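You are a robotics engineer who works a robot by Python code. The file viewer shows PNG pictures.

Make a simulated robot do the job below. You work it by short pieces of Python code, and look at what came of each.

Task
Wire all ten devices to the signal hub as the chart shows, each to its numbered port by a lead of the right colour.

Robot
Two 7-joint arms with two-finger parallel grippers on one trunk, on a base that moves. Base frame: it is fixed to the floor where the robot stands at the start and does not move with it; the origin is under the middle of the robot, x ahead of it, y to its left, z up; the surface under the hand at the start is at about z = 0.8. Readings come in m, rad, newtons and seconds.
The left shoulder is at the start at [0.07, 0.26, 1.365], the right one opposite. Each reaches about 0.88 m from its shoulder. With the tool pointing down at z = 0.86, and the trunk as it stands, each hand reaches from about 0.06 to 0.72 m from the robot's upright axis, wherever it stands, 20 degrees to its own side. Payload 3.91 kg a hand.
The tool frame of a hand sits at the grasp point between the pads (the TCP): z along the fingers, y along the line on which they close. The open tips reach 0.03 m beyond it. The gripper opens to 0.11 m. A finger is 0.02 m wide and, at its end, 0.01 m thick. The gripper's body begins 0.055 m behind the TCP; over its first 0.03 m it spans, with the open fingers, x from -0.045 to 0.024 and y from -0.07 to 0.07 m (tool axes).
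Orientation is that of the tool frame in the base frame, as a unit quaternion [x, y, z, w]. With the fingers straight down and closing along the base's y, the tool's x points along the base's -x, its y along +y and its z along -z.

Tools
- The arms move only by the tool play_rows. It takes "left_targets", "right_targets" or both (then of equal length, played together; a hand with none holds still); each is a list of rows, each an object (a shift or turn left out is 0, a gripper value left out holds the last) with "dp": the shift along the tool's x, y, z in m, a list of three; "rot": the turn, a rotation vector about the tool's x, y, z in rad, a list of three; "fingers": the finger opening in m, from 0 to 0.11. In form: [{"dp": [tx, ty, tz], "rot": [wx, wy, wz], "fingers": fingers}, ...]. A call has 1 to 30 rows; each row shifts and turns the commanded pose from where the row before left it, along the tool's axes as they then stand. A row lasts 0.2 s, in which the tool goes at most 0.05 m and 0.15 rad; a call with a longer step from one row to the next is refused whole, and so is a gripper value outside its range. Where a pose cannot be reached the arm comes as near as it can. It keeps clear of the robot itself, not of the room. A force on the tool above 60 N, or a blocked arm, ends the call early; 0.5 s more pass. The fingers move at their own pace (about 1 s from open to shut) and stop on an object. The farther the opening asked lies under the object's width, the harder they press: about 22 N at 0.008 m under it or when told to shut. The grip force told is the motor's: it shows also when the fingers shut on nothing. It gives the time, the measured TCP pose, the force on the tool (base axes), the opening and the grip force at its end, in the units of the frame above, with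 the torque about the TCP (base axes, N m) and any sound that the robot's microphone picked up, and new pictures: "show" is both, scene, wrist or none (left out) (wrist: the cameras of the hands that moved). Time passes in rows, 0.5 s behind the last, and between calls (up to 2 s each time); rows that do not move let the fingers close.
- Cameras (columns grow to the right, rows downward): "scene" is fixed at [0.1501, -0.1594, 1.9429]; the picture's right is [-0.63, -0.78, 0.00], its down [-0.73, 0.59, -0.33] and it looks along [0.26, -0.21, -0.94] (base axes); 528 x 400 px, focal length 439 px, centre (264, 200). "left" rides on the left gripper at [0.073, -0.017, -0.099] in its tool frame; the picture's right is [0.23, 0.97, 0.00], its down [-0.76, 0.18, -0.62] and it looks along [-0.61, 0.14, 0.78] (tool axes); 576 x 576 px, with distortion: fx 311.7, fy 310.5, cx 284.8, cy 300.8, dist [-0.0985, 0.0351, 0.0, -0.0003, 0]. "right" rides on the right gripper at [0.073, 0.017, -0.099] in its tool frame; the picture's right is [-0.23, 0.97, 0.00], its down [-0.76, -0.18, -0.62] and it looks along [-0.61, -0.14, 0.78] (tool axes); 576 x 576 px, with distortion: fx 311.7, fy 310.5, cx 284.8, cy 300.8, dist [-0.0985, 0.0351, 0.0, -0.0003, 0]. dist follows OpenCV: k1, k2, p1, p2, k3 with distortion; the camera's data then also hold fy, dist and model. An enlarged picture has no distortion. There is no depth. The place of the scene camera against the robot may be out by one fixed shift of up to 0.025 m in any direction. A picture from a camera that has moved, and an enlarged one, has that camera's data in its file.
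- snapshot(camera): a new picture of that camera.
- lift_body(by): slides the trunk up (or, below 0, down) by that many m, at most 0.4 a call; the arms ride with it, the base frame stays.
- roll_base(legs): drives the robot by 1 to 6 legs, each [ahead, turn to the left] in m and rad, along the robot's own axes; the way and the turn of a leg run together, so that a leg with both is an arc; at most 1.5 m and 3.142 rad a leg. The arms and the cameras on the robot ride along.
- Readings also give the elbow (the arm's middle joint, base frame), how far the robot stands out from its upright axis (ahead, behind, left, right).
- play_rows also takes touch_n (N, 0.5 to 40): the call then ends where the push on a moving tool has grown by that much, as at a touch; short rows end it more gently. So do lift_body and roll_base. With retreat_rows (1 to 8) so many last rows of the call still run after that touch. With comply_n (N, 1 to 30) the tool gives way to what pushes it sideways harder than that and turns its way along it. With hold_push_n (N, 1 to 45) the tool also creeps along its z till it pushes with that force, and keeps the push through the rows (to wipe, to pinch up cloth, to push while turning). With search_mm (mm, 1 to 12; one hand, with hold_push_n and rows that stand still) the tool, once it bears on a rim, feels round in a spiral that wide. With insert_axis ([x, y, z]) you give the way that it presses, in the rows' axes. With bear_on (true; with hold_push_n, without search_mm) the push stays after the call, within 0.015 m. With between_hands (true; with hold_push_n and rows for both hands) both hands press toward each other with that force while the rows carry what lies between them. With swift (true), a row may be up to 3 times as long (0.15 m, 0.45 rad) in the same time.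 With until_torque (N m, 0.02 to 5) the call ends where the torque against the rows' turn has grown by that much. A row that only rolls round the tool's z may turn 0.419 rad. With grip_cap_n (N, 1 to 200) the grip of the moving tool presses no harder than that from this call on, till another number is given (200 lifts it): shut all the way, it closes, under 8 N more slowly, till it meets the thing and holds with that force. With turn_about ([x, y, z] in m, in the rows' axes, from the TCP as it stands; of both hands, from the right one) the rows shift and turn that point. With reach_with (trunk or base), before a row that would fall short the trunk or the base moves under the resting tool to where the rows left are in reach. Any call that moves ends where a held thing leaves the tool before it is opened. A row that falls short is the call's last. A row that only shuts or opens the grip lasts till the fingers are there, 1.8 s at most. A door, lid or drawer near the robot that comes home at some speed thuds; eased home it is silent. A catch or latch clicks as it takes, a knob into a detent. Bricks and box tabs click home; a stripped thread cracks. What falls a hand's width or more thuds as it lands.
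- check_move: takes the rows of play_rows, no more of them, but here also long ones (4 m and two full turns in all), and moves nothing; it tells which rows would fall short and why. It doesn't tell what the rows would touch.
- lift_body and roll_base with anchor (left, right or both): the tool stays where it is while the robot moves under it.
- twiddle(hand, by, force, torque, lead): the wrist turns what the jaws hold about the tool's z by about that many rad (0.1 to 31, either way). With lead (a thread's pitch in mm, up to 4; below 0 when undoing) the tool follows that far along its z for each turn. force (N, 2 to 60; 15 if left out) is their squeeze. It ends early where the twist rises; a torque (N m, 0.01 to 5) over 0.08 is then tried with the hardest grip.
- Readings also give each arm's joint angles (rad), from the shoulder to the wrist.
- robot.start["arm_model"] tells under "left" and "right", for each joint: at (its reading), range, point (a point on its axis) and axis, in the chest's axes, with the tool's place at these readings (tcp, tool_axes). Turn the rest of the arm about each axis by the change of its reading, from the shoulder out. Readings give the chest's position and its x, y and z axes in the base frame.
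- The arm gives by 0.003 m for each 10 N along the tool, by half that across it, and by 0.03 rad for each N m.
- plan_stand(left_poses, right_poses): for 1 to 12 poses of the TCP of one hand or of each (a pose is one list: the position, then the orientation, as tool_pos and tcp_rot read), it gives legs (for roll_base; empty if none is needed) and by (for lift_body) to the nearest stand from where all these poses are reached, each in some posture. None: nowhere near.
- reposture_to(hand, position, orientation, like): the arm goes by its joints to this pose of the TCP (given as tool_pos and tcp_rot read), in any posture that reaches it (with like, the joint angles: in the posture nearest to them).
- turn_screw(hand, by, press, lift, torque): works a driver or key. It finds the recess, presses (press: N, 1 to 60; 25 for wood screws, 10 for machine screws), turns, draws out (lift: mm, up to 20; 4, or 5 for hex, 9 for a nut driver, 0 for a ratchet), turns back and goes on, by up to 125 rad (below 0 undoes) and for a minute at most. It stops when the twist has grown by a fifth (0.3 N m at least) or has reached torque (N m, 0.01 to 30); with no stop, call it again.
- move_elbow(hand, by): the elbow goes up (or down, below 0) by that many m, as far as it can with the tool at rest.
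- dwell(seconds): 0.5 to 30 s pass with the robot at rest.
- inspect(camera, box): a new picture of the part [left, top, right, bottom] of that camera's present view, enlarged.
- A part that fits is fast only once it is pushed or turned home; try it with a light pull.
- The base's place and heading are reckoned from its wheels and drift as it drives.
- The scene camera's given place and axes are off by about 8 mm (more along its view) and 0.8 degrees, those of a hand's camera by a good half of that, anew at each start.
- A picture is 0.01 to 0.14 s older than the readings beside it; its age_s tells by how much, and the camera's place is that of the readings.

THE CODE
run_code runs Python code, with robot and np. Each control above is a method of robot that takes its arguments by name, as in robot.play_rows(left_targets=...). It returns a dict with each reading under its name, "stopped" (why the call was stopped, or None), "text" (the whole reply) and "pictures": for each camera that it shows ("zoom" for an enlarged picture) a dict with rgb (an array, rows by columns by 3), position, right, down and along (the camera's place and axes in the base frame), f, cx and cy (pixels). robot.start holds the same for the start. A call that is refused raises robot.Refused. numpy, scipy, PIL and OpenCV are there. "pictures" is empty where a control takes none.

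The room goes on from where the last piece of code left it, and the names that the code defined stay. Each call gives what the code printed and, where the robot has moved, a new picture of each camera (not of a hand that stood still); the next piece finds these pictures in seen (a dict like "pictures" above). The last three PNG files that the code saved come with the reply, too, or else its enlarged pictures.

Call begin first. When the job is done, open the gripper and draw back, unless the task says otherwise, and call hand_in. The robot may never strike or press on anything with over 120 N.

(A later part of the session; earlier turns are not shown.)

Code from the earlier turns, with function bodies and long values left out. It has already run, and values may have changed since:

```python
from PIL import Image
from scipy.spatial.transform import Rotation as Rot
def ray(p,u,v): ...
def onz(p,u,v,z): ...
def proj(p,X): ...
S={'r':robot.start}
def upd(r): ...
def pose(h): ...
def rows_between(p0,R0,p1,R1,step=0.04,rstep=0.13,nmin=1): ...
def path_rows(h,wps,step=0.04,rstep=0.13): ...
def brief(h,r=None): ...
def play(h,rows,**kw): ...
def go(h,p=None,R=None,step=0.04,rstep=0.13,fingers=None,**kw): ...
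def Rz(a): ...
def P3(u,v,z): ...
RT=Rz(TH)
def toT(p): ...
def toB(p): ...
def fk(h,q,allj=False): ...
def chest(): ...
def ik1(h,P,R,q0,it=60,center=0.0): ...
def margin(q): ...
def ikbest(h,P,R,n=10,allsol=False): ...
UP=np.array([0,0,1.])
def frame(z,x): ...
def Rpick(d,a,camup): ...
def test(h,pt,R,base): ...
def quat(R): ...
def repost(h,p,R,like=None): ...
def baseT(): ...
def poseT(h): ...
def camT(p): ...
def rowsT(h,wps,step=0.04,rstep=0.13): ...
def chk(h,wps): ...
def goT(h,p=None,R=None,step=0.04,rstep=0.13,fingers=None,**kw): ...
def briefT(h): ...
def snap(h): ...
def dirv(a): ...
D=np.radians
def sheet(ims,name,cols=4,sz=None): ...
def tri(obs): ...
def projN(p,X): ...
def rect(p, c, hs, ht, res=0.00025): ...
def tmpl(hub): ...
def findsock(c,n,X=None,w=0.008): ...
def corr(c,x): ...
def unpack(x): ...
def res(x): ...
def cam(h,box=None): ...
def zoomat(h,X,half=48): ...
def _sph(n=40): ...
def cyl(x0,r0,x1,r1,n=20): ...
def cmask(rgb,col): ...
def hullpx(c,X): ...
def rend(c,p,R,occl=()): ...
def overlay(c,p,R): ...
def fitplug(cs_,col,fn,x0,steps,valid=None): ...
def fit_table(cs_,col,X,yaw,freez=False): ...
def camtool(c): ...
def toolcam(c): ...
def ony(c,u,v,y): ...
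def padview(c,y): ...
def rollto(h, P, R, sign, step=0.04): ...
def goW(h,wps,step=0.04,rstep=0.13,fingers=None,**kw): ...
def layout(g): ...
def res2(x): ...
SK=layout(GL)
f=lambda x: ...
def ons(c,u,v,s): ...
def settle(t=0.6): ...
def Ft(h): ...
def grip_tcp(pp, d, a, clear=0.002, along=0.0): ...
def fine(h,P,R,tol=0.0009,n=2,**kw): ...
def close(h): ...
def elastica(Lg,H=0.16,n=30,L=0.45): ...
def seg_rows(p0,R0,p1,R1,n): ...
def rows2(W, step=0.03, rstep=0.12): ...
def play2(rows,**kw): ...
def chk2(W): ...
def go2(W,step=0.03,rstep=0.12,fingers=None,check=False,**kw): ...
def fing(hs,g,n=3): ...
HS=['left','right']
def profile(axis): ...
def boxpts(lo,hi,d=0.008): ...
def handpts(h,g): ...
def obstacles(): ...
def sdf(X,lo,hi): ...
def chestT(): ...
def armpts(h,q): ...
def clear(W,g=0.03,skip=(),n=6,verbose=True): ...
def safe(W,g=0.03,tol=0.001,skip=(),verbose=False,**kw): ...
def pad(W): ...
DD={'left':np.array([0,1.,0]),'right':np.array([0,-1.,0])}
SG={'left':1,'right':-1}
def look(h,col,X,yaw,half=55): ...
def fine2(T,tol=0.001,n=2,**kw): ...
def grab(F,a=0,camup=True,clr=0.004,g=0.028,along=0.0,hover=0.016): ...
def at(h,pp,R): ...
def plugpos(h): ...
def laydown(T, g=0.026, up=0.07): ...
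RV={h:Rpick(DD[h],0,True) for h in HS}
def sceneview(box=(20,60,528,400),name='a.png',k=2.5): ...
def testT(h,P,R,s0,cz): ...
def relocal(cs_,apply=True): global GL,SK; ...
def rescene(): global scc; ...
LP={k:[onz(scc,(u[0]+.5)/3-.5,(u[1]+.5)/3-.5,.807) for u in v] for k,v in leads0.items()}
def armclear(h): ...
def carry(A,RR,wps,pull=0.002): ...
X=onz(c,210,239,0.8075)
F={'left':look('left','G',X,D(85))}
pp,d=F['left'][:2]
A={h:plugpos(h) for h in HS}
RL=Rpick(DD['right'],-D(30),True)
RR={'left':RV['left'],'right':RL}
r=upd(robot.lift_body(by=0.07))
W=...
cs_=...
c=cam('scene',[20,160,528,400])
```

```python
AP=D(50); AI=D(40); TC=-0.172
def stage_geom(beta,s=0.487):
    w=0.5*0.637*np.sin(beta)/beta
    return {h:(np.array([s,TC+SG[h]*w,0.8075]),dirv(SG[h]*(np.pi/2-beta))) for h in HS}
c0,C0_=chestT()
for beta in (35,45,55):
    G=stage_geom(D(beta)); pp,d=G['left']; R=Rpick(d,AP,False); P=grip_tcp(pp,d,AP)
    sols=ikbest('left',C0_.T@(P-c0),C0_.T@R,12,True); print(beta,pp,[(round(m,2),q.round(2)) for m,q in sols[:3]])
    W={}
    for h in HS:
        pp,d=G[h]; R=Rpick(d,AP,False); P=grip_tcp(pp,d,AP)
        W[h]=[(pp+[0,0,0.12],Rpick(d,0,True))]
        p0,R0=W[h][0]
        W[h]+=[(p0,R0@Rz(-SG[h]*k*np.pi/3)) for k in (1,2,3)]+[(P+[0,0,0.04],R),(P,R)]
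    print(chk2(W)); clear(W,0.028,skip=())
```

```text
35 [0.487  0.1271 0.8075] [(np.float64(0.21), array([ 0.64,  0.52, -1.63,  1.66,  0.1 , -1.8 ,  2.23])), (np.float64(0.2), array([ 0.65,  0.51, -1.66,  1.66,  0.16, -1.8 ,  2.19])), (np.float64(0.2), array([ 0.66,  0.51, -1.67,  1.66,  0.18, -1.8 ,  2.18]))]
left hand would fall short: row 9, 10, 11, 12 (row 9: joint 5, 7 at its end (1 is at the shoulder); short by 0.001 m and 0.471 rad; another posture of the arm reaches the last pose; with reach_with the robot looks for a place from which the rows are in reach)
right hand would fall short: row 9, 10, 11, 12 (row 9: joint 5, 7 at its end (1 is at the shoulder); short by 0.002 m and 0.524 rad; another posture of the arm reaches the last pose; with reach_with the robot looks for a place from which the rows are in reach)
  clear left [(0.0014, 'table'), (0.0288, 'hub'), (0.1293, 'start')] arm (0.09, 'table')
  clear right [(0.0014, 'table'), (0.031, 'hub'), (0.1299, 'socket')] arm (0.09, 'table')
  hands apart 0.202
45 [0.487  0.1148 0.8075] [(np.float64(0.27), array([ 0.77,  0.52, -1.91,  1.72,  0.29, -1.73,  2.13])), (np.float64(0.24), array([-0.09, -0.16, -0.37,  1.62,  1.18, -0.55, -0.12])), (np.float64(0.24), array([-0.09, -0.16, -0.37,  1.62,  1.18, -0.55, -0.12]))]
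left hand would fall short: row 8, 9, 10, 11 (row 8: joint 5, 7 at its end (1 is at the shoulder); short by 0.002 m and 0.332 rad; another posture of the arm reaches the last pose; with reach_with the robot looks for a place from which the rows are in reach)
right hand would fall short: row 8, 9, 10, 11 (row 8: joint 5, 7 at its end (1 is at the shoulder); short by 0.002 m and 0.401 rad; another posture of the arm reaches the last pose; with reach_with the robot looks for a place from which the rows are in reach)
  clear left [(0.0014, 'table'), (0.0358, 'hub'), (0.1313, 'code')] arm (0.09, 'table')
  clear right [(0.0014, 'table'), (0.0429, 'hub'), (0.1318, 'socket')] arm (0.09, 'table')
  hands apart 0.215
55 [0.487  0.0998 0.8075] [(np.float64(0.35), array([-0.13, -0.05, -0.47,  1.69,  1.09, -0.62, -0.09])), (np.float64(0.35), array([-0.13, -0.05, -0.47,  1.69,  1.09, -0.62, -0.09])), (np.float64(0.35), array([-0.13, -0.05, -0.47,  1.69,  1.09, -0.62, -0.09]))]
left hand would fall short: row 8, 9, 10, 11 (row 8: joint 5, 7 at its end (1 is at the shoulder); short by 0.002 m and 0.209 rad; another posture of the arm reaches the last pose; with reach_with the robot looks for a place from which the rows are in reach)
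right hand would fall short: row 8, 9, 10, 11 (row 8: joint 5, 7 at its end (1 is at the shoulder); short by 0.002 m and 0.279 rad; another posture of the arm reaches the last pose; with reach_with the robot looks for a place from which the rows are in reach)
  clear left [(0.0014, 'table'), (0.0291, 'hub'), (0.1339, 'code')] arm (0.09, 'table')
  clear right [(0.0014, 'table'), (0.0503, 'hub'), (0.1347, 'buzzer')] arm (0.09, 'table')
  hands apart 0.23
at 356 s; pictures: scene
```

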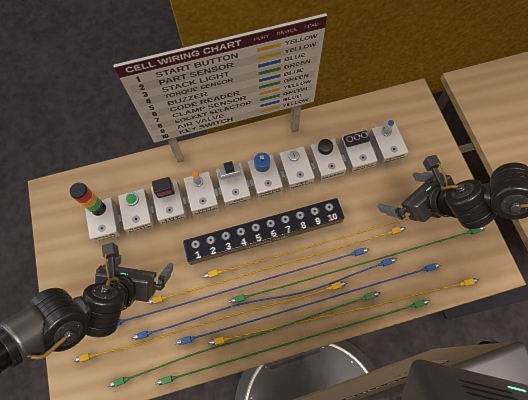

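```python
def roll_path(p0,R0,P,R,sign,dmax=0.6):
    z0,z1_=R0[:,2],R[:,2]; ax=np.cross(z0,z1_); an=np.arctan2(np.linalg.norm(ax),z0@z1_)
    sw=ax/(np.linalg.norm(ax)+1e-12)*an; M=(Rot.from_rotvec(sw).as_matrix()@R0).T@R; ro=np.arctan2(M[1,0],M[0,0])
    if sign and ro*sign<0: ro+=2*np.pi*sign
    n=max(1,int(np.ceil((abs(ro)+an)/dmax)))
    return [(p0+(np.array(P)-p0)*i/n,Rot.from_rotvec(sw*i/n).as_matrix()@R0@Rz(ro*i/n)) for i in range(1,n+1)]
def mir(w):
    M=np.diag([1,-1,1.]); return [(M@(np.array(p)-[0,TC,0])+[0,TC,0],M@R@M) for p,R in w]
for beta in (50,60):
  for variant in range(3):
    G=stage_geom(D(beta),0.482); pp,d=G['left']; R=Rpick(d,AP,False); P=grip_tcp(pp,d,AP)
    w=[(pp+[0,0,0.09],Rpick(d,0,True))]
    if variant==0: w+=roll_path(*w[-1],pp+[-0.02,0,0.11],Rpick(d,AP,False),-1,1.0)
    if variant==1: w+=[(pp+[0,0.03,0.10],Rpick(d,D(40),True))]; w+=roll_path(*w[-1],pp+[0,0.03,0.10],Rpick(d,AP,False),-1,1.0)
    if variant==2: w+=roll_path(*w[-1],pp+[0,0.03,0.10],Rpick(dirv(0),D(30),False),-1,1.0)
    w+=[(P+[0,0,0.04],R),(P,R)]
    n1=len(w)
    w+=[(P+[0,0,0.06],R),([0.50,0.06,0.96],Rpick(dirv(0),D(35),False)),([0.52,0.03,1.05],Rpick(dirv(D(-20)),D(10),False))]
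    w+=roll_path(*w[-1],[0.55,0.0,1.07],Rpick(dirv(D(-10)),D(10),True),1,1.0)+[([0.60,0.0,1.05],Rpick(dirv(D(-10)),AI,True))]
    rows=rows2({'left':w,'right':mir(w)},1,1.2); t=robot.check_move(left_targets=rows['left'],right_targets=rows['right'])['text']
    print(beta,variant,n1,len(w),len(rows['left']),t[:420])
```

```text
50 0 8 15 16 left hand would fall short: row 6, 7, 8, 9, 10, 11 (row 6: joint 5, 7 at its end (1 is at the shoulder); short by 0.005 m and 0.506 rad; another posture of the arm reaches the last pose; with reach_with the robot looks for a place from which the rows are in reach)
right hand would fall short: row 6, 7, 8, 9, 10, 11 (row 6: joint 5, 7 at its end (1 is at the shoulder); short by 0.007 m and 0.593 rad; another posture o
50 1 8 15 16 left hand would fall short: row 5, 6, 7, 8, 9, 10, 11 (row 5: joint 3, 5 at its end (1 is at the shoulder); short by 0.002 m and 0.332 rad; another posture of the arm reaches the last pose; with reach_with the robot looks for a place from which the rows are in reach)
right hand would fall short: row 4, 5, 6, 7, 8, 9, 10, 11 (row 4: joint 3, 5 at its end (1 is at the shoulder); short by 0.002 m and 0.279 rad; another 
50 2 6 13 14 left hand would fall short: row 10, 11, 12, 13, 14 (row 10: the arm would meet the robot's body; short by 0.082 m and 0.471 rad; another posture of the arm reaches the last pose; with reach_with the robot looks for a place from which the rows are in reach)
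right hand would fall short: row 10, 11, 12, 13, 14 (row 10: the arm would meet the robot's body; short by 0.071 m and 0.401 rad; another posture of the arm reache
60 0 8 15 15 left hand would fall short: row 5, 6, 7, 8, 9, 10 (row 5: joint 5, 7 at its end (1 is at the shoulder); short by 0.006 m and 0.401 rad; another posture of the arm reaches the last pose; with reach_with the robot looks for a place from which the rows are in reach)
right hand would fall short: row 5, 6, 7, 8, 9, 10 (row 5: joint 5, 7 at its end (1 is at the shoulder); short by 0.005 m and 0.506 rad; another posture of 
60 1 8 15 15 left hand would fall short: row 4, 5, 6, 7, 8, 9, 10 (row 4: joint 3, 5 at its end (1 is at the shoulder); short by 0.002 m and 0.332 rad; another posture of the arm reaches the last pose; with reach_with the robot looks for a place from which the rows are in reach)
right hand would fall short: row 3, 4, 5, 6, 7, 8, 9, 10 (row 3: joint 3, 5 at its end (1 is at the shoulder); short by 0.002 m and 0.332 rad; another po
60 2 7 14 14 left hand would fall short: row 10, 11, 12, 13, 14 (row 10: the arm would meet the robot's body; short by 0.067 m and 0.384 rad; another posture of the arm reaches the last pose; with reach_with the robot looks for a place from which the rows are in reach)
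right hand would fall short: row 10, 11, 12, 13, 14 (row 10: the arm would meet the robot's body; short by 0.07 m and 0.401 rad; another posture of the arm reaches
at 356 s; pictures: scene
```

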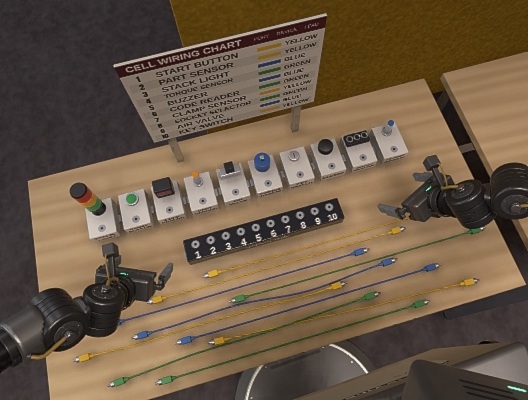

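```python
BETA=D(55); G=stage_geom(BETA,0.484); pp,d=G['left']; R=Rpick(d,AP,False); P=grip_tcp(pp,d,AP)
def both(w,**kw):
    r=safe({'left':w,'right':mir(w)},**kw)
    print('   q',S['r']['left_joint angles'],S['r']['right_joint angles'],'chest',S['r']['chest position'][2]); return r
both([(pp+[0,0,0.10],Rpick(d,0,True))],fingers=0.028)
both(roll_path(*poseT('left'),pp+[0,0.03,0.11],Rpick(dirv(0),D(30),False),-1))
both([(P+[0,0,0.05],R)])
print(S['r']['left_elbow'],S['r']['right_elbow'])
```

```text
q [1.428, 0.586, -2.082, 1.798, -1.016, -0.244, 0.175] [1.25, 0.721, -1.782, 1.84, -1.223, -0.337, 0.164] chest 1.3591
   q [1.119, 0.902, -1.798, 2.082, -0.744, -0.942, 2.347] [0.923, 0.995, -1.571, 2.147, -0.82, -1.014, 2.334] chest 1.3554
   q [0.44, 0.517, -1.103, 1.89, -1.155, -1.848, 2.772] [0.347, 0.552, -1.012, 1.936, -1.122, -1.892, 2.74] chest 1.3575
[0.3283, 0.1386, 1.0534] [0.0016, -0.6564, 1.0469]
at 366 s; pictures: scene, right, left
```

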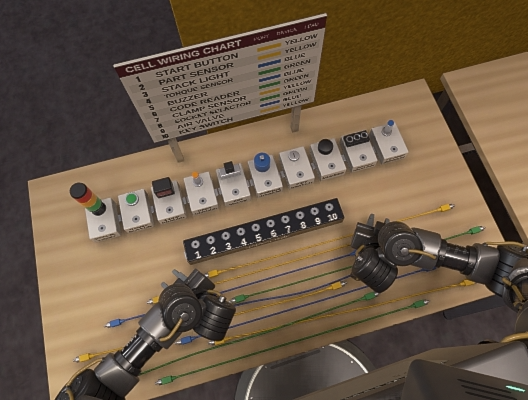

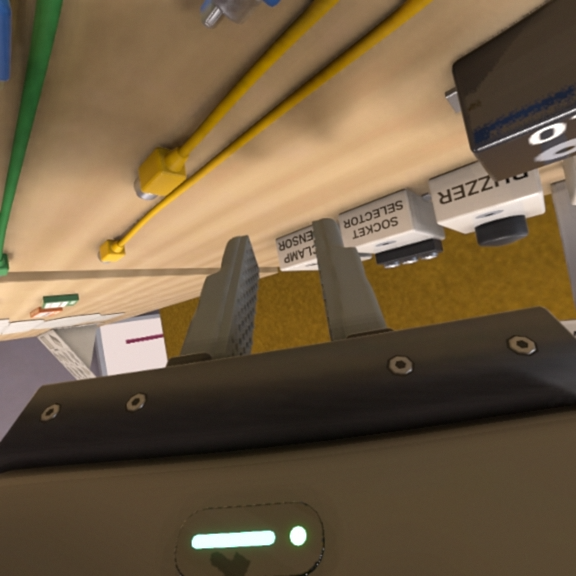

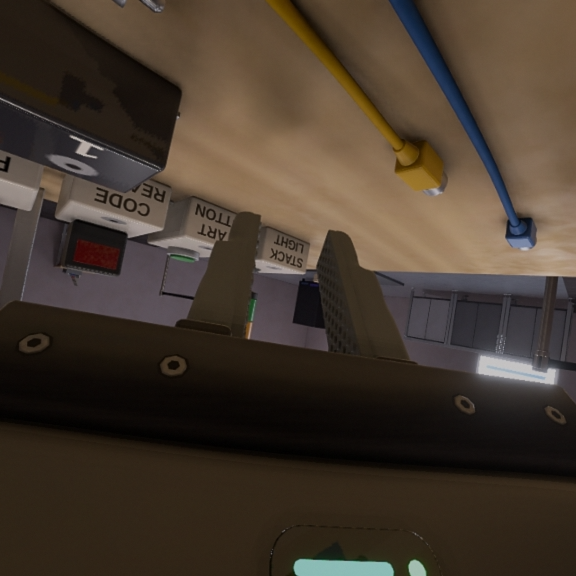

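```python
both([([0.49,0.09,0.93],Rpick(dirv(D(5)),D(35),False))])
both([([0.52,0.06,0.99],Rpick(dirv(D(-10)),D(15),False))])
both([([0.54,0.02,1.06],Rpick(dirv(D(-20)),D(5),False))])
both(roll_path(*poseT('left'),[0.56,0.0,1.07],Rpick(dirv(D(-10)),D(5),True),1))
both([([0.62,0.0,1.05],Rpick(dirv(D(-10)),AI,True))])
```

```text
q [0.454, 0.63, -0.747, 2.082, -1.473, -1.26, 2.393] [-0.003, 0.07, 0.227, 2.15, -1.395, -1.45, 1.351] chest 1.3569
Traceback (most recent call last):
  File "code50", line 3, in <module>
    both([([0.52,0.06,0.99],Rpick(dirv(D(-10)),D(15),False))])
    ~~~~^^^^^^^^^^^^^^^^^^^^^^^^^^^^^^^^^^^^^^^^^^^^^^^^^^^^^^
  File "code49", line 4, in both
    r=safe({'left':w,'right':mir(w)},**kw)
  File "code28", line 59, in safe
    return go2(W,check=True,**kw)
  File "code26", line 29, in go2
    if 'every row' not in t: raise RuntimeError(t)
                             ^^^^^^^^^^^^^^^^^^^^^
RuntimeError: right hand would fall short: row 1 (row 1: the arm would meet the robot's body; short by 0.033 m and 0.192 rad; another posture of the arm reaches the last pose; with reach_with the robot looks for a place from which the rows are in reach)
at 368 s; pictures: scene, right, left
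```

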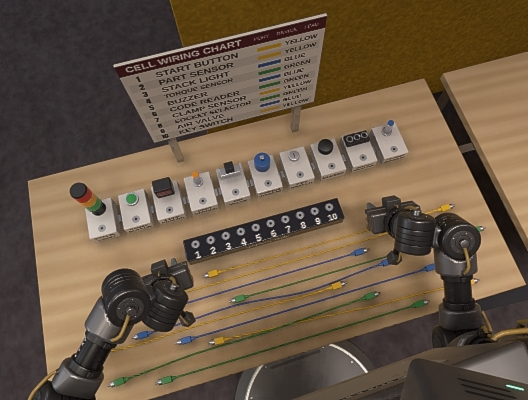

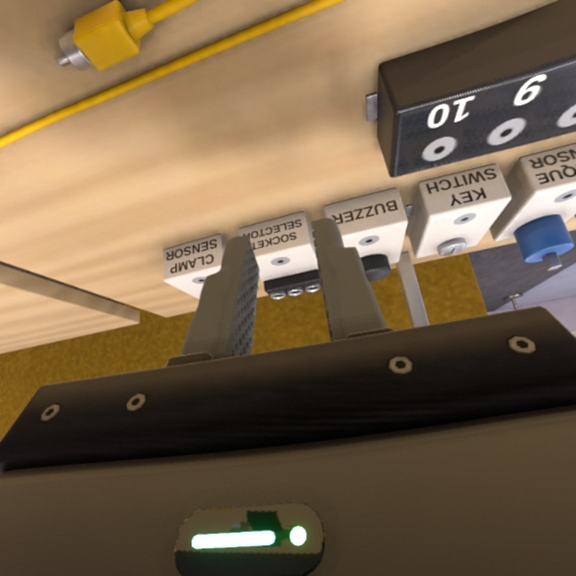

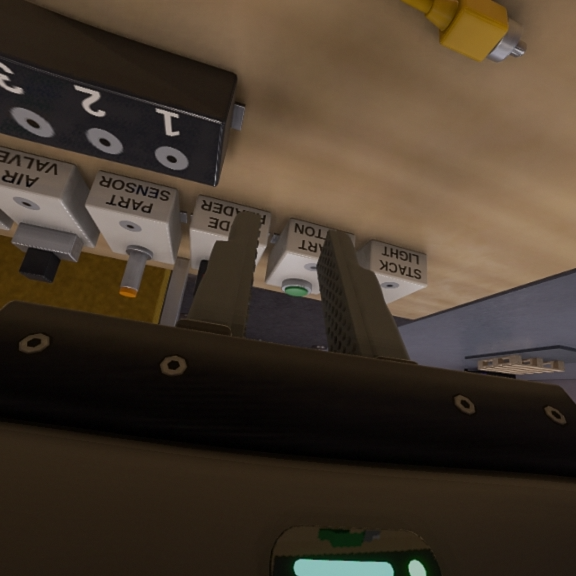

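```python
both([(P+[0,0,0.06],R)])
def elb(h,z):
    by=z-S['r'][h+'_elbow'][2]
    if by>0.02: upd(robot.move_elbow(hand=h,by=float(by)))
    print(h,'elbow',S['r'][h+'_elbow'][2],S['r'][h+'_joint angles'])
for h in HS: elb(h,1.20)
```

```text
q [0.419, 0.518, -1.063, 1.922, -1.129, -1.864, 2.709] [0.353, 0.565, -1.019, 1.965, -1.049, -1.899, 2.672] chest 1.3575
left elbow 1.1746 [1.103, 0.421, -2.463, 1.948, 0.862, -1.829, 1.901]
right elbow 1.18 [1.105, 0.447, -2.505, 1.981, 0.864, -1.871, 1.983]
at 375 s; pictures: scene, right, left
```

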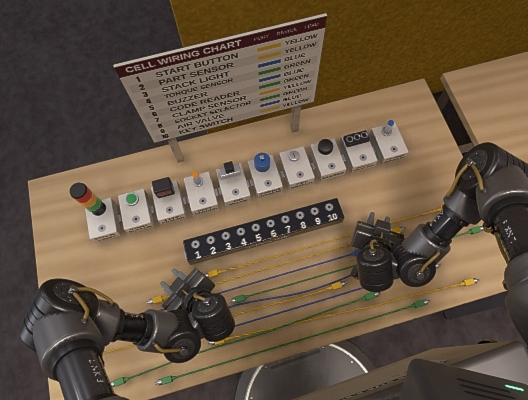

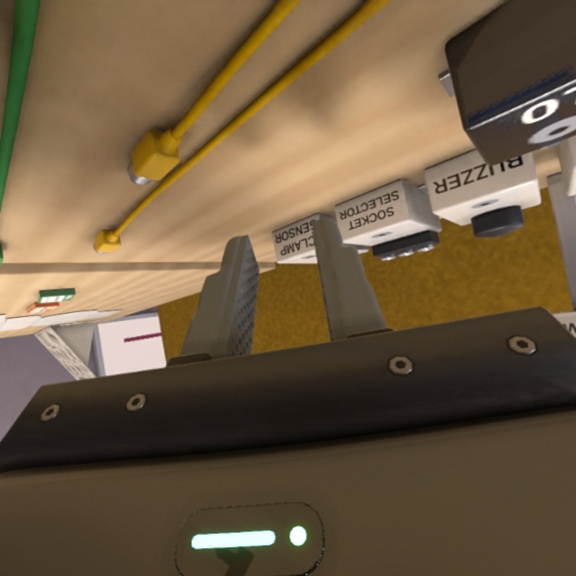

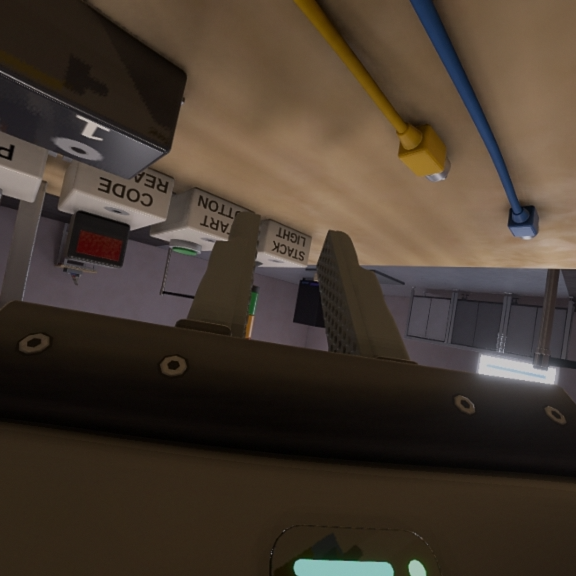

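```python
both([([0.49,0.09,0.92],Rpick(dirv(D(0)),D(48),False))])
both([([0.52,0.06,0.99],Rpick(dirv(D(-20)),D(30),False))])
both([([0.54,0.02,1.06],Rpick(dirv(D(-25)),D(8),False))])
both(roll_path(*poseT('left'),[0.56,0.0,1.07],Rpick(dirv(D(-10)),D(8),True),1))
both([([0.62,0.0,1.05],Rpick(dirv(D(-10)),AI,True))])
```

```text
Traceback (most recent call last):
  File "code52", line 2, in <module>
    both([([0.49,0.09,0.92],Rpick(dirv(D(0)),D(48),False))])
    ~~~~^^^^^^^^^^^^^^^^^^^^^^^^^^^^^^^^^^^^^^^^^^^^^^^^^^^^
  File "code49", line 4, in both
    r=safe({'left':w,'right':mir(w)},**kw)
  File "code28", line 59, in safe
    return go2(W,check=True,**kw)
  File "code26", line 29, in go2
    if 'every row' not in t: raise RuntimeError(t)
                             ^^^^^^^^^^^^^^^^^^^^^
RuntimeError: left hand would fall short: row 1 (row 1: joint 3, 7 at its end (1 is at the shoulder); short by 0.006 m and 0.105 rad; another posture of the arm reaches the last pose; with reach_with the robot looks for a place from which the rows are in reach)
right hand would fall short: row 1 (row 1: joint 3, 7 at its end (1 is at the shoulder); short by 0.005 m and 0.105 rad; another posture of the arm reaches the last pose; with reach_with the robot looks for a place from which the rows are in reach)
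at 375 s; pictures: scene
```

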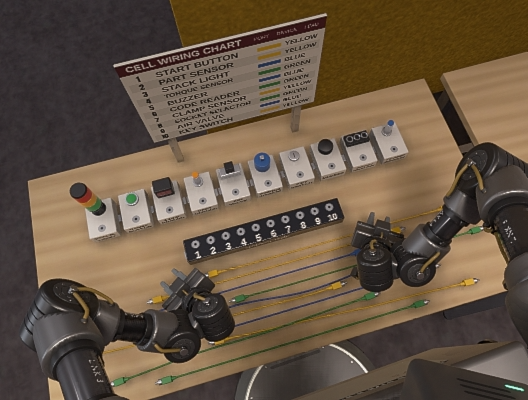

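```python
def Ror(yaw,tilt,roll): return Rpick(dirv(D(yaw)),D(tilt),False)@Rz(D(roll))
paths={
 'a':[([0.49,0.09,0.93],Ror(20,42,25)),([0.52,0.06,0.99],Ror(0,28,50)),([0.54,0.02,1.06],Ror(-20,10,70)),([0.55,0.01,1.07],Ror(-20,8,125)),([0.56,0,1.07],Ror(-20,8,180))],
 'b':[([0.49,0.09,0.93],Ror(30,35,30)),([0.52,0.06,0.99],Ror(25,18,70)),([0.54,0.02,1.06],Ror(20,3,110)),([0.55,0.01,1.07],Ror(-20,5,125)),([0.56,0,1.07],Ror(-20,8,180))],
 'c':[([0.50,0.10,0.93],Ror(10,40,10)),([0.53,0.08,0.99],Ror(-15,25,20)),([0.55,0.03,1.06],Ror(-25,8,40)),([0.55,0.01,1.07],Ror(-20,8,110)),([0.56,0,1.07],Ror(-20,8,180))]}
def chkfine(W):
    for k in (1,1.5,2,3,5):
        rows=rows2(W,0.04*k,0.15*k)
        if len(next(iter(rows.values())))<=30: break
    return robot.check_move(**{h+'_targets':rows[h] for h in rows})['text']
for k,w in paths.items():
    w=w+[([0.62,0.0,1.05],Ror(-10,40,180))]
    print(k,chkfine({'left':w,'right':mir(w)})[:500])
```

```text
a left hand would fall short: row 9, 10, 11, 12, 13, 14, 15, 16, 17, 18, 19, 20, 21, 22, 23, 24 (row 9: joint 6 at its end (1 is at the shoulder); short by 0.008 m and 0.07 rad; another posture of the arm reaches the last pose; with reach_with the robot looks for a place from which the rows are in reach)
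right hand would fall short: row 9, 10, 11, 12, 13, 14, 15, 16, 17, 18, 19, 20, 21, 22, 23, 24 (row 9: joint 6 at its end (1 is at the shoulder); short by 0.009 m and 0.087 rad; another posture of
b left hand would fall short: row 5, 6, 7, 8, 9, 10, 11, 12, 13, 14, 15, 16, 17, 18, 19, 20, 21, 22, 23, 24 (row 5: the arm would meet the robot's body; short by 0.009 m and 0.105 rad; another posture of the arm reaches the last pose; with reach_with the robot looks for a place from which the rows are in reach)
right hand would fall short: row 5, 6, 7, 8, 9, 10, 11, 12, 13, 14, 15, 16, 17, 18, 19, 20, 21, 22, 23, 24 (row 5: the arm would meet the robot's body; short by 0.007 m and 0.07 rad; anothe
c every row is in reach
at 375 s; pictures: scene
```

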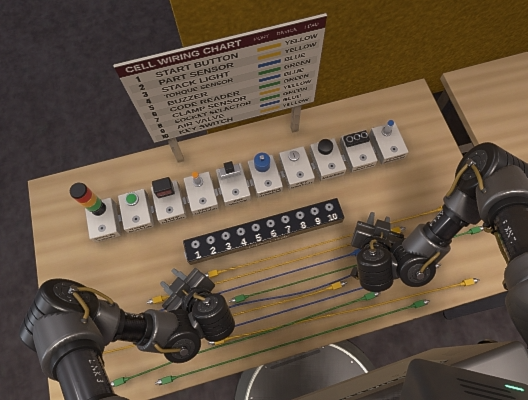

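```python
def go2f(W,**kw):
    c=clear(W,kw.pop('g',0.03),kw.pop('skip',()),verbose=False)
    if c<0.001: clear(W,0.03); raise RuntimeError('clearance')
    t=chkfine(W)
    if 'every row' not in t: raise RuntimeError(t)
    return go2(W,**kw)
def safe(W,g=0.03,tol=0.001,skip=(),verbose=False,**kw):
    c=clear(W,g,skip,verbose=verbose)
    if c<tol:
        clear(W,g,skip); raise RuntimeError('clearance %.4f'%c)
    t=chkfine(W)
    if 'every row' not in t: raise RuntimeError(t)
    return go2(W,**kw)
for wp in paths['c']: both([wp])
LP['Yb']=[np.array([0.453,0.15,.8075]),np.array([0.454,-0.488,.8075])]
LP['B3']=[np.array([0.425,0.26,.8075]),np.array([0.424,-0.38,.8075])]
LP['B2']=[np.array([0.379,0.198,.8075]),np.array([0.38,-0.438,.8075])]
LP['B1']=[np.array([0.338,0.10,.8075]),np.array([0.337,-0.539,.8075])]
LP['Gb']=[np.array([0.29,0.27,.8075]),np.array([0.313,-0.365,.8075])]
def vpick(k,zt=0.97):
    col=k[0]
    safe({h:[([0.5*(poseT(h)[0][0]+LP[k][i][0]),LP[k][i][1],max(zt,poseT(h)[0][2]-0.05)],Rpick(dirv(SG[h]*D(40)),0,True)),(LP[k][i]+[0,0,0.12],RV[h]),(LP[k][i]+[0,0,0.06],None)] for i,h in enumerate(HS)},fingers=0.026); settle()
    F={h:look(h,col,LP[k][i],SG[h]*np.pi/2,60) for i,h in enumerate(HS)}
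    if min(F[h][2] for h in HS)<0.55: sheet([F[h][3] for h in HS],'a.png',sz=400); raise RuntimeError('fit')
    grab(F,clr=0.0055,g=0.026); return F
def stage(beta,s):
    A={h:plugpos(h) for h in HS}; L=min(np.linalg.norm(A['left']-A['right']),0.634); G=stage_geom(beta,s); G2=stage_geom(beta/2,s)
    u=(A['left']-A['right'])/np.linalg.norm(A['left']-A['right']); m=(A['left']+A['right'])/2
    W={h:[at(h,m+SG[h]*u*(L/2-0.002)+[0,0,0.05],poseT(h)[1]),at(h,[m[0]+0.005,TC+SG[h]*0.314,0.87],RV[h]),at(h,[m[0]+0.005,TC+SG[h]*0.315,0.822],RV[h]),
          at(h,np.r_[(m[0]+s)/2,G2[h][0][1],0.822],Rpick(G2[h][1],0,True)),at(h,np.r_[G[h][0][:2],0.822],Rpick(G[h][1],0,True))] for h in HS}
    safe(W,0.015,step=0.02); return G
F=vpick('Y1')
A={h:plugpos(h) for h in HS}
safe({h:[at(h,A[h]+[0,0,0.04]-0.002*DD[h],RV[h]),at(h,[0.45,TC+SG[h]*0.314,0.87],RV[h])] for h in HS},0.015,step=0.02)
```

```text
q [0.159, 0.635, -0.815, 2.107, 0.353, -1.36, 0.574] [0.307, 0.792, -1.157, 2.155, 0.684, -1.395, 0.614] chest 1.3562
   q [0.183, -0.099, 0.047, 2.08, 0.152, -1.857, -0.831] [0.138, -0.009, 0.01, 2.145, 0.309, -1.874, -0.862] chest 1.3563
Traceback (most recent call last):
  File "code54", line 15, in <module>
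    for wp in paths['c']: both([wp])
                          ~~~~^^^^^^
  File "code49", line 4, in both
    r=safe({'left':w,'right':mir(w)},**kw)
  File "code54", line 13, in safe
    if 'every row' not in t: raise RuntimeError(t)
                             ^^^^^^^^^^^^^^^^^^^^^
RuntimeError: left hand would fall short: row 2, 3, 4 (row 2: joint 6 at its end (1 is at the shoulder); short by 0.016 m and 0.105 rad; another posture of the arm reaches the last pose; with reach_with the robot looks for a place from which the rows are in reach)
right hand would fall short: row 2, 3, 4 (row 2: joint 6 at its end (1 is at the shoulder); short by 0.019 m and 0.122 rad; another posture of the arm reaches the last pose; with reach_with the robot looks for a place from which the rows are in reach)
at 381 s; pictures: scene, right, left
```

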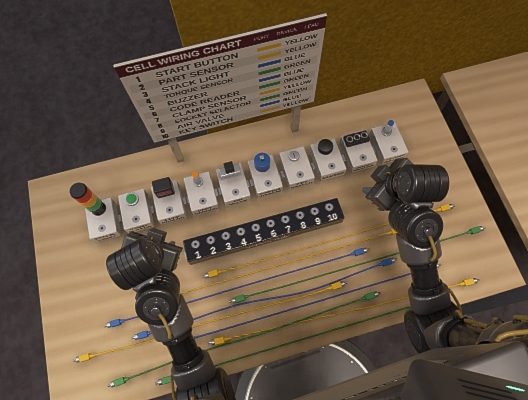

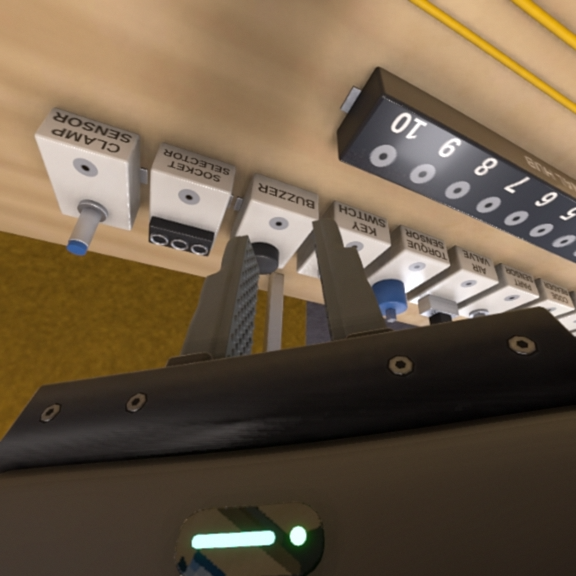

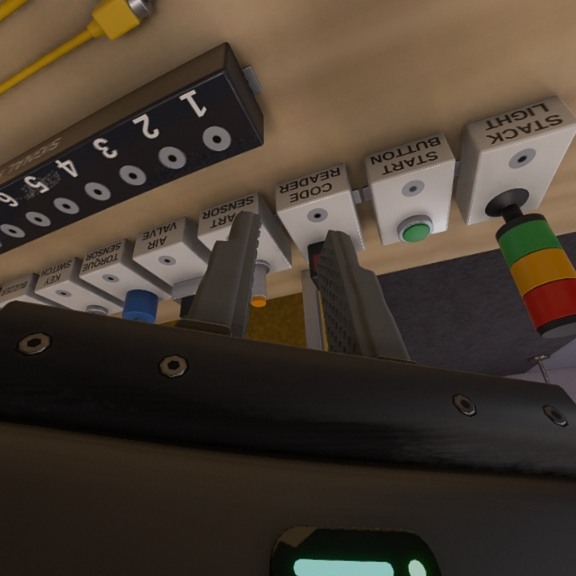

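```python
for h in HS: briefT(h); elb(h,1.30)
for h in HS: briefT(h)
```

```text
left t 380.9 posT [0.5315 0.0813 0.9899] zT [ 0.403 -0.11  -0.908] F [-0.3 -1.1  0.7] gap 0.0281 0.1 q [0.183, -0.099, 0.047, 2.08, 0.152, -1.857, -0.831] stop None
left elbow 1.0297 [0.367, 0.356, -0.649, 2.04, 1.248, -1.937, -1.127]
right t 382.5 posT [ 0.5318 -0.4233  0.9916] zT [ 0.406  0.113 -0.907] F [-0.7  0.4 -0.3] gap 0.0277 0.1 q [0.138, -0.009, 0.01, 2.145, 0.309, -1.874, -0.864] stop None
right elbow 1.0121 [0.243, 0.346, -0.475, 2.129, 1.04, -1.916, -1.011]
left t 383.8 posT [0.5318 0.0805 0.9898] zT [ 0.403 -0.11  -0.908] F [-0.8 -0.4 -0.6] gap 0.0281 0.0 q [0.367, 0.356, -0.648, 2.04, 1.244, -1.941, -1.124] stop None
right t 383.8 posT [ 0.5312 -0.4251  0.9907] zT [ 0.407  0.112 -0.907] F [0.  0.  0.3] gap 0.0277 0.0 q [0.243, 0.346, -0.475, 2.129, 1.04, -1.916, -1.011] stop None
at 384 s; pictures: scene
```

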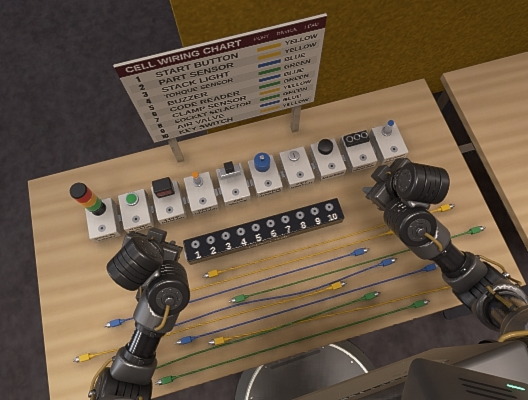

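```python
both([([0.50,0.09,0.93],Ror(0,52,0))])
for h in HS: elb(h,1.22)
BETA=D(80); G=stage_geom(BETA,0.475); pp,d=G['left']; R=Rpick(d,AP,False); P=grip_tcp(pp,d,AP); print(pp,P)
both([(P+[0,0,0.03],R)])
```

```text
Traceback (most recent call last):
  File "code56", line 2, in <module>
    both([([0.50,0.09,0.93],Ror(0,52,0))])
    ~~~~^^^^^^^^^^^^^^^^^^^^^^^^^^^^^^^^^^
  File "code49", line 4, in both
    r=safe({'left':w,'right':mir(w)},**kw)
  File "code54", line 13, in safe
    if 'every row' not in t: raise RuntimeError(t)
                             ^^^^^^^^^^^^^^^^^^^^^
RuntimeError: left hand would fall short: row 3, 4, 5 (row 3: the arm would meet the robot's body; short by 0.007 m and 0.07 rad; another posture of the arm reaches the last pose; with reach_with the robot looks for a place from which the rows are in reach)
right hand would fall short: row 3, 4, 5 (row 3: joint 5 at its end (1 is at the shoulder); short by 0.005 m and 0.052 rad; another posture of the arm reaches the last pose; with reach_with the robot looks for a place from which the rows are in reach)
at 384 s; pictures: scene
```

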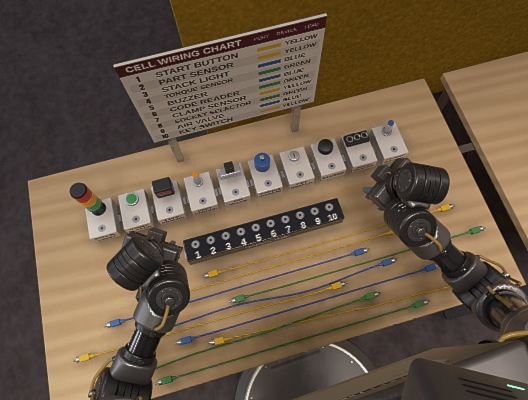

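```python
def jpath_clear(h,q1,g=0.03):
    q0=np.array(S['r'][h+'_joint angles']); c,C=chestT(); nm,lo,hi=obstacles(); HP=handpts(h,g); best=(9,); ps=[]
    for f in np.linspace(0,1,21):
        q=q0+(q1-q0)*f; P,R=fk(h,q); P=C@P+c; R=C@R; ps.append(P); d=np.minimum(sdf(HP@R.T+P,lo,hi).min(0),sdf(armpts(h,q),lo,hi).min(0)-0.06)
        best=min(best,(d.min(),nm[d.argmin()]))
    ps=np.array(ps); return best,ps.min(0),ps.max(0)
def repT(h,P,R,like,do=True):
    c,C=chestT(); q,e=ik1(h,C.T@(np.array(P)-c),C.T@R,like,60); b=jpath_clear(h,q); print(h,'q',q.round(2),round(e,4),b)
    if do and b[0][0]>0.04 and e<0.002: repost(h,RT@np.array(P),RT@R,q); briefT(h)
w=[([0.49,0.12,1.0],Ror(0,30,0))]
for h,ww in zip(HS,(w,mir(w))): repT(h,*ww[0],[1.1,0.9,-1.8,2.1,-0.7,-0.9,2.3])
```

```text
left q [ 1.35  0.83 -1.78  2.25 -1.21 -0.86  2.84] 0.0001 ((np.float64(0.11563890347506775), 'hub'), array([ 0.49  , -0.0358,  0.9909]), array([0.6194, 0.12  , 1.1225]))
left t 389.0 posT [0.4908 0.1198 0.9988] zT [ 0.501 -0.004 -0.865] F [ 0.7 -0.8  0. ] gap 0.0281 0.0 q [1.372, 0.838, -1.801, 2.255, -1.185, -0.848, 2.824] stop None
right q [ 1.36  0.89 -1.81  2.33 -1.26 -0.89  2.96] 0.0002 ((np.float64(0.1223641547604368), 'hub'), array([ 0.49  , -0.4639,  0.992 ]), array([ 0.6109, -0.2808,  1.1233]))
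right t 394.4 posT [ 0.4902 -0.4636  0.9999] zT [ 0.499 -0.004 -0.866] F [ 0.2 -0.  -1. ] gap 0.0277 0.0 q [1.326, 0.894, -1.772, 2.321, -1.286, -0.894, 2.96] stop None
at 394 s; pictures: scene, right, left
```

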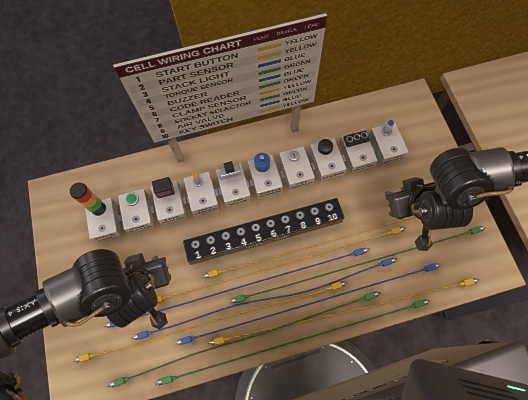

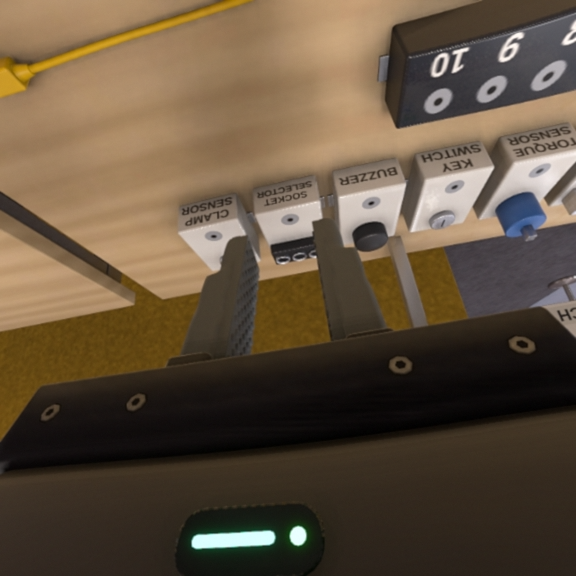

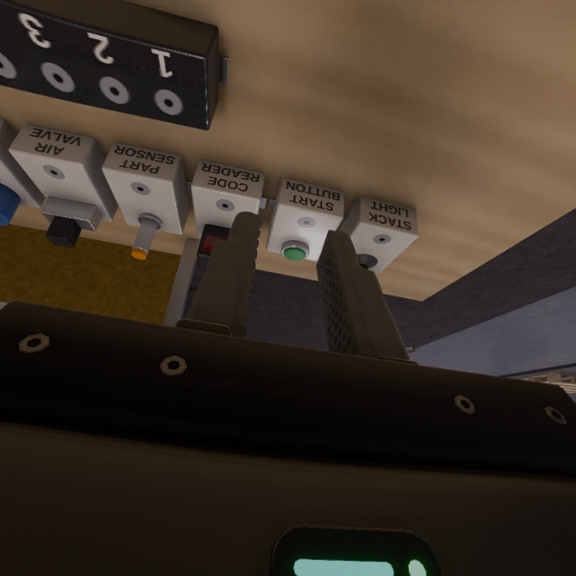

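```python
BETA=D(80); G=stage_geom(BETA,0.475); pp,d=G['left']; R=Rpick(d,AP,False); P=grip_tcp(pp,d,AP); print(pp,P)
both([([0.47,0.10,0.90],Ror(-15,40,0))])
both([(P+[0,0,0.02],R)])
RET=[([0.46,0.06,0.88],Ror(-15,46,0)),([0.49,0.05,0.96],Ror(-35,32,0)),([0.53,0.02,1.05],Ror(-40,10,10)),([0.55,0.01,1.07],Ror(-30,8,100)),([0.56,0,1.07],Ror(-20,8,180))]
for wp in RET: both([wp])
both([([0.62,0.0,1.05],Ror(-10,40,180))])
```

```text
[0.475  0.0526 0.8075] [0.4523 0.0486 0.8283]
   q [0.836, 0.976, -1.777, 2.089, 0.052, -0.916, 1.412] [0.695, 1.042, -1.681, 2.133, 0.157, -0.944, 1.312] chest 1.358
   q [0.377, 0.515, -1.667, 1.843, 1.449, -1.042, 0.389] [0.22, 0.525, -1.466, 1.88, 1.447, -0.974, 0.29] chest 1.3584
   q [0.555, 0.862, -1.648, 2.04, 0.483, -0.908, 0.953] [0.374, 0.89, -1.489, 2.079, 0.583, -0.915, 0.817] chest 1.3585
   q [1.065, 0.885, -1.585, 2.129, -0.754, -0.695, 1.763] [0.944, 0.96, -1.459, 2.194, -0.785, -0.757, 1.778] chest 1.3584
   q [1.587, 0.55, -1.751, 1.946, -1.26, -0.15, 2.028] [1.559, 0.641, -1.716, 2.033, -1.307, -0.185, 2.108] chest 1.3544
   q [1.7, 0.461, -1.878, 1.88, -1.213, -0.068, 0.674] [1.7, 0.55, -1.871, 1.965, -1.225, -0.101, 0.737] chest 1.3611
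   q [1.765, 0.393, -1.977, 1.831, -1.127, -0.031, -0.545] [1.761, 0.482, -1.967, 1.913, -1.166, -0.068, -0.471] chest 1.358
   q [1.651, 0.469, -2.03, 1.944, -0.864, -0.726, -0.459] [1.639, 0.55, -2.009, 2.009, -0.93, -0.775, -0.393] chest 1.354
at 410 s; pictures: scene, right, left
```

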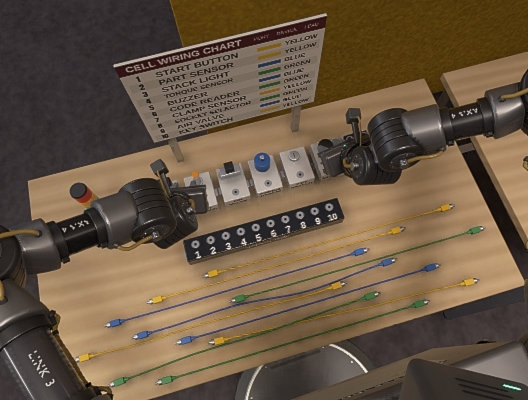

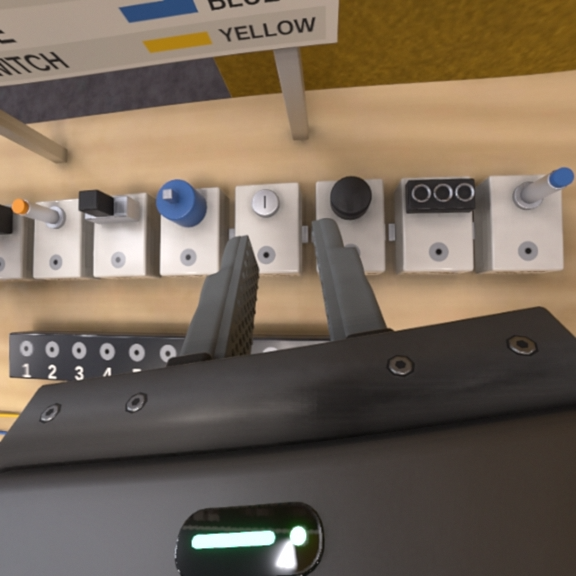

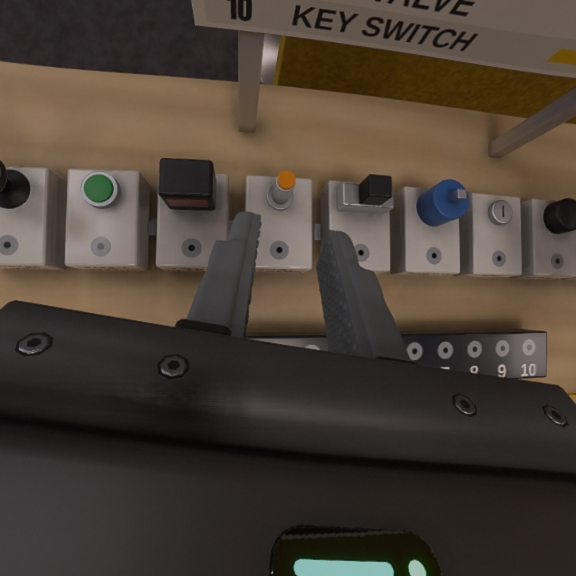

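```python
def arc(beta,sb,tc,L=0.634):
    b=max(beta,1e-3); return {h:(np.array([sb+L/(2*b)*(1-np.cos(b)),tc+SG[h]*0.5*L*np.sin(b)/b,0.8075]),dirv(SG[h]*(np.pi/2-b))) for h in HS}
def stage(beta,s,tc):
    A={h:plugpos(h) for h in HS}; sb=s-0.634/(2*beta)*(1-np.cos(beta))
    u=(A['left']-A['right'])/np.linalg.norm(A['left']-A['right']); m=(A['left']+A['right'])/2; L=min(np.linalg.norm(A['left']-A['right']),0.632)
    W={h:[at(h,m+SG[h]*u*L/2+[0,0,0.06],poseT(h)[1])] for h in HS}
    for f,z in [(0.15,0.875),(0.45,0.865),(0.75,0.85),(1,0.835)]:
        G=arc(beta*f,sb,tc,0.630 if f<1 else 0.634)
        for h in HS: W[h].append(at(h,np.r_[G[h][0][:2],z],Rpick(G[h][1],0,True)))
    safe(W,0.015,step=0.02)
    laydown({h:(G[h][0][:2],Rpick(G[h][1],0,True)) for h in HS},g=0.03,up=0.045); return G
F=vpick('Y1')
G=stage(D(80),0.48,-0.14); settle()
F={h:look(h,'Y',G[h][0],np.arctan2(G[h][1][1],G[h][1][0]),65) for h in HS}; sheet([F[h][3] for h in HS],'a.png',sz=400)
```

```text
Traceback (most recent call last):
  File "code59", line 13, in <module>
    F=vpick('Y1')
      ^^^^^
NameError: name 'vpick' is not defined
at 410 s; pictures: none, as the robot has not moved
```

```python
LP['Yb']=[np.array([0.453,0.15,.8075]),np.array([0.454,-0.488,.8075])]
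LP['B3']=[np.array([0.425,0.26,.8075]),np.array([0.424,-0.38,.8075])]
LP['B2']=[np.array([0.379,0.198,.8075]),np.array([0.38,-0.438,.8075])]
LP['B1']=[np.array([0.338,0.10,.8075]),np.array([0.337,-0.539,.8075])]
LP['Gb']=[np.array([0.29,0.27,.8075]),np.array([0.313,-0.365,.8075])]
def vhover(k,zt=0.97,yaws=(90,-90)):
    col=k[0]
    safe({h:[([min(0.5,0.5*(poseT(h)[0][0]+LP[k][i][0])),LP[k][i][1],max(zt,poseT(h)[0][2]-0.05)],Rpick(dirv(SG[h]*D(40)),0,True)),(LP[k][i]+[0,0,0.11],Rpick(dirv(D(yaws[i])),0,True)),(LP[k][i]+[0,0,0.065],None)] for i,h in enumerate(HS)},fingers=0.026); settle()
    F={h:look(h,col,LP[k][i],D(yaws[i]),60) for i,h in enumerate(HS)}
    if min(F[h][2] for h in HS)<0.55: sheet([F[h][3] for h in HS],'a.png',sz=400); raise RuntimeError('fit')
    return F
def vpick(k,**kw):
    F=vhover(k,**kw); grab(F,clr=0.0055,g=0.026); return F
F=vpick('Y1')
G=stage(D(80),0.48,-0.14); settle()
F={h:look(h,'Y',G[h][0],np.arctan2(G[h][1][1],G[h][1][0]),65) for h in HS}; sheet([F[h][3] for h in HS],'a.png',sz=400)
```

```text
left plug [ 0.4776 -0.0023  0.8075] 90.2 score 0.93
right plug [ 0.4757 -0.6388  0.8075] -90.7 score 0.93
left gap 0.0139 21.8 err [-0.5 -0.9  0.9] F [-0.1  0.4 -0.1] inhand [0.0009 0.     0.0284] [1.    0.    0.001]
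right gap 0.0142 22.3 err [-1.1 -0.1  0.6] F [ 0.2 -0.3 -0.2] inhand [-0.0001  0.      0.0281] [ 1.     0.    -0.003]
STOPPED stopped in row 3 (right hand): the force on the tool changed by as much as was asked; the commanded pose now lies on the row's line, as far along as t
left laid [0.4792 0.0842 0.8104] F [-0.4 -0.4 -0.4]
right laid [ 0.4784 -0.3641  0.8088] F [ 0.9 -0.7  1.1]
left plug [0.478  0.1002 0.8075] 28.2 score 0.83
right plug [ 0.48   -0.3659  0.8075] -4.9 score 0.73
at 437 s; pictures: scene, right, left, a.png
```

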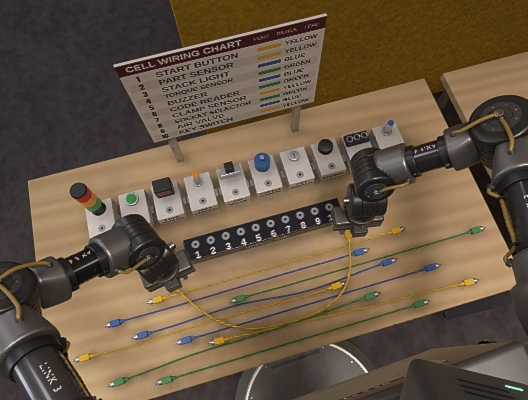

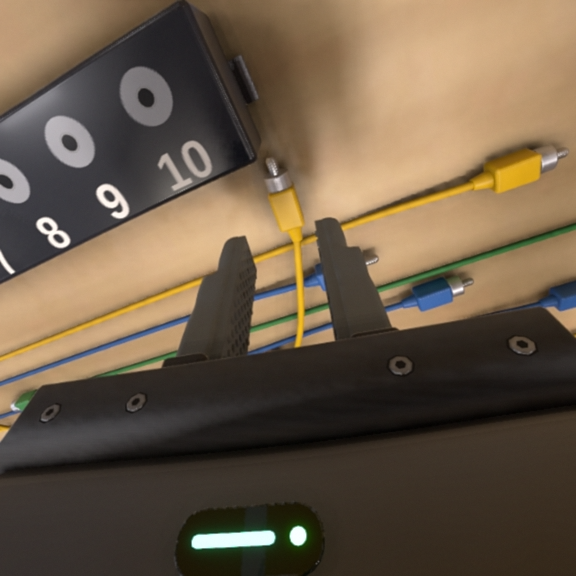

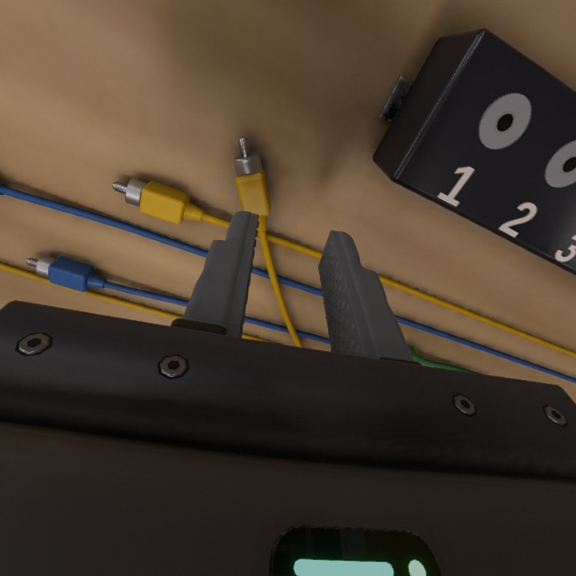

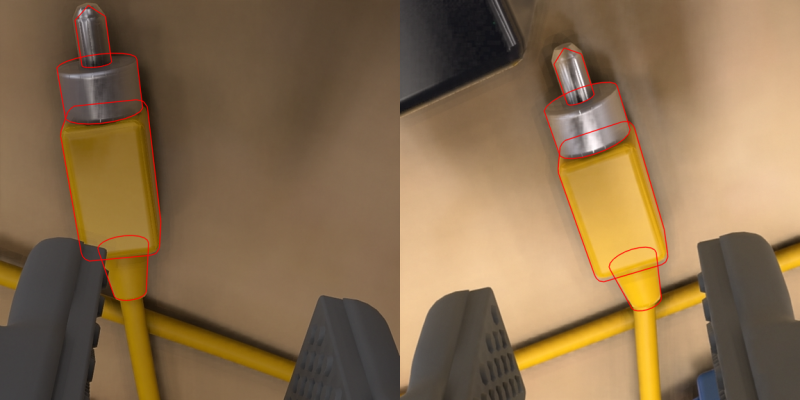

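```python
def RorH(h,yaw,tilt,roll): return Rpick(dirv(SG[h]*D(yaw)),D(tilt),False)@Rz(SG[h]*D(roll))
def tilt_hover(F,maxyaw=14):
    F2={}
    for h in HS:
        pp,d=F[h][:2]; y=np.degrees(np.arctan2(d[1],d[0]))*SG[h]; F2[h]=(pp,dirv(SG[h]*D(min(y,maxyaw))))
    safe(pad({h:[(poseT(h)[0]+[0,0,0.04],None)]+roll_path(poseT(h)[0]+[0,0,0.04],poseT(h)[1],[0.46,F2[h][0][1]+0.02*SG[h],0.93],RorH(h,-20,25,0),-SG[h]) for h in HS}),fingers=0.036)
    safe({h:[([0.45,F2[h][0][1]+0.01*SG[h],0.885],RorH(h,-12,42,0)),(grip_tcp(*F2[h],AP)+[0,0,0.028]-0.012*F2[h][1],Rpick(F2[h][1],AP,False))] for h in HS},0.036); settle()
    for h in HS: briefT(h)
    return F2
F2=tilt_hover(F)
Z={h:zoomat(h,F[h][0],70) for h in HS}
sheet([overlay(Z[h],F[h][0],frame(UP,F[h][1])) for h in HS],'a.png',sz=450)
```

```text
left t 445.2 posT [0.4435 0.0926 0.8576] zT [ 0.744  0.186 -0.642] F [0.3 0.2 0.4] gap 0.0359 0.0 q [0.302, 0.599, -1.552, 1.918, 1.449, -1.021, 0.347] stop None
right t 445.2 posT [ 0.4457 -0.3626  0.8556] zT [ 0.762 -0.064 -0.645] F [ 0.7 -0.8 -0.5] gap 0.0362 0.1 q [0.195, 0.487, -1.452, 1.93, 1.449, -0.946, 0.171] stop None
at 445 s; pictures: scene, right, left, a.png
```

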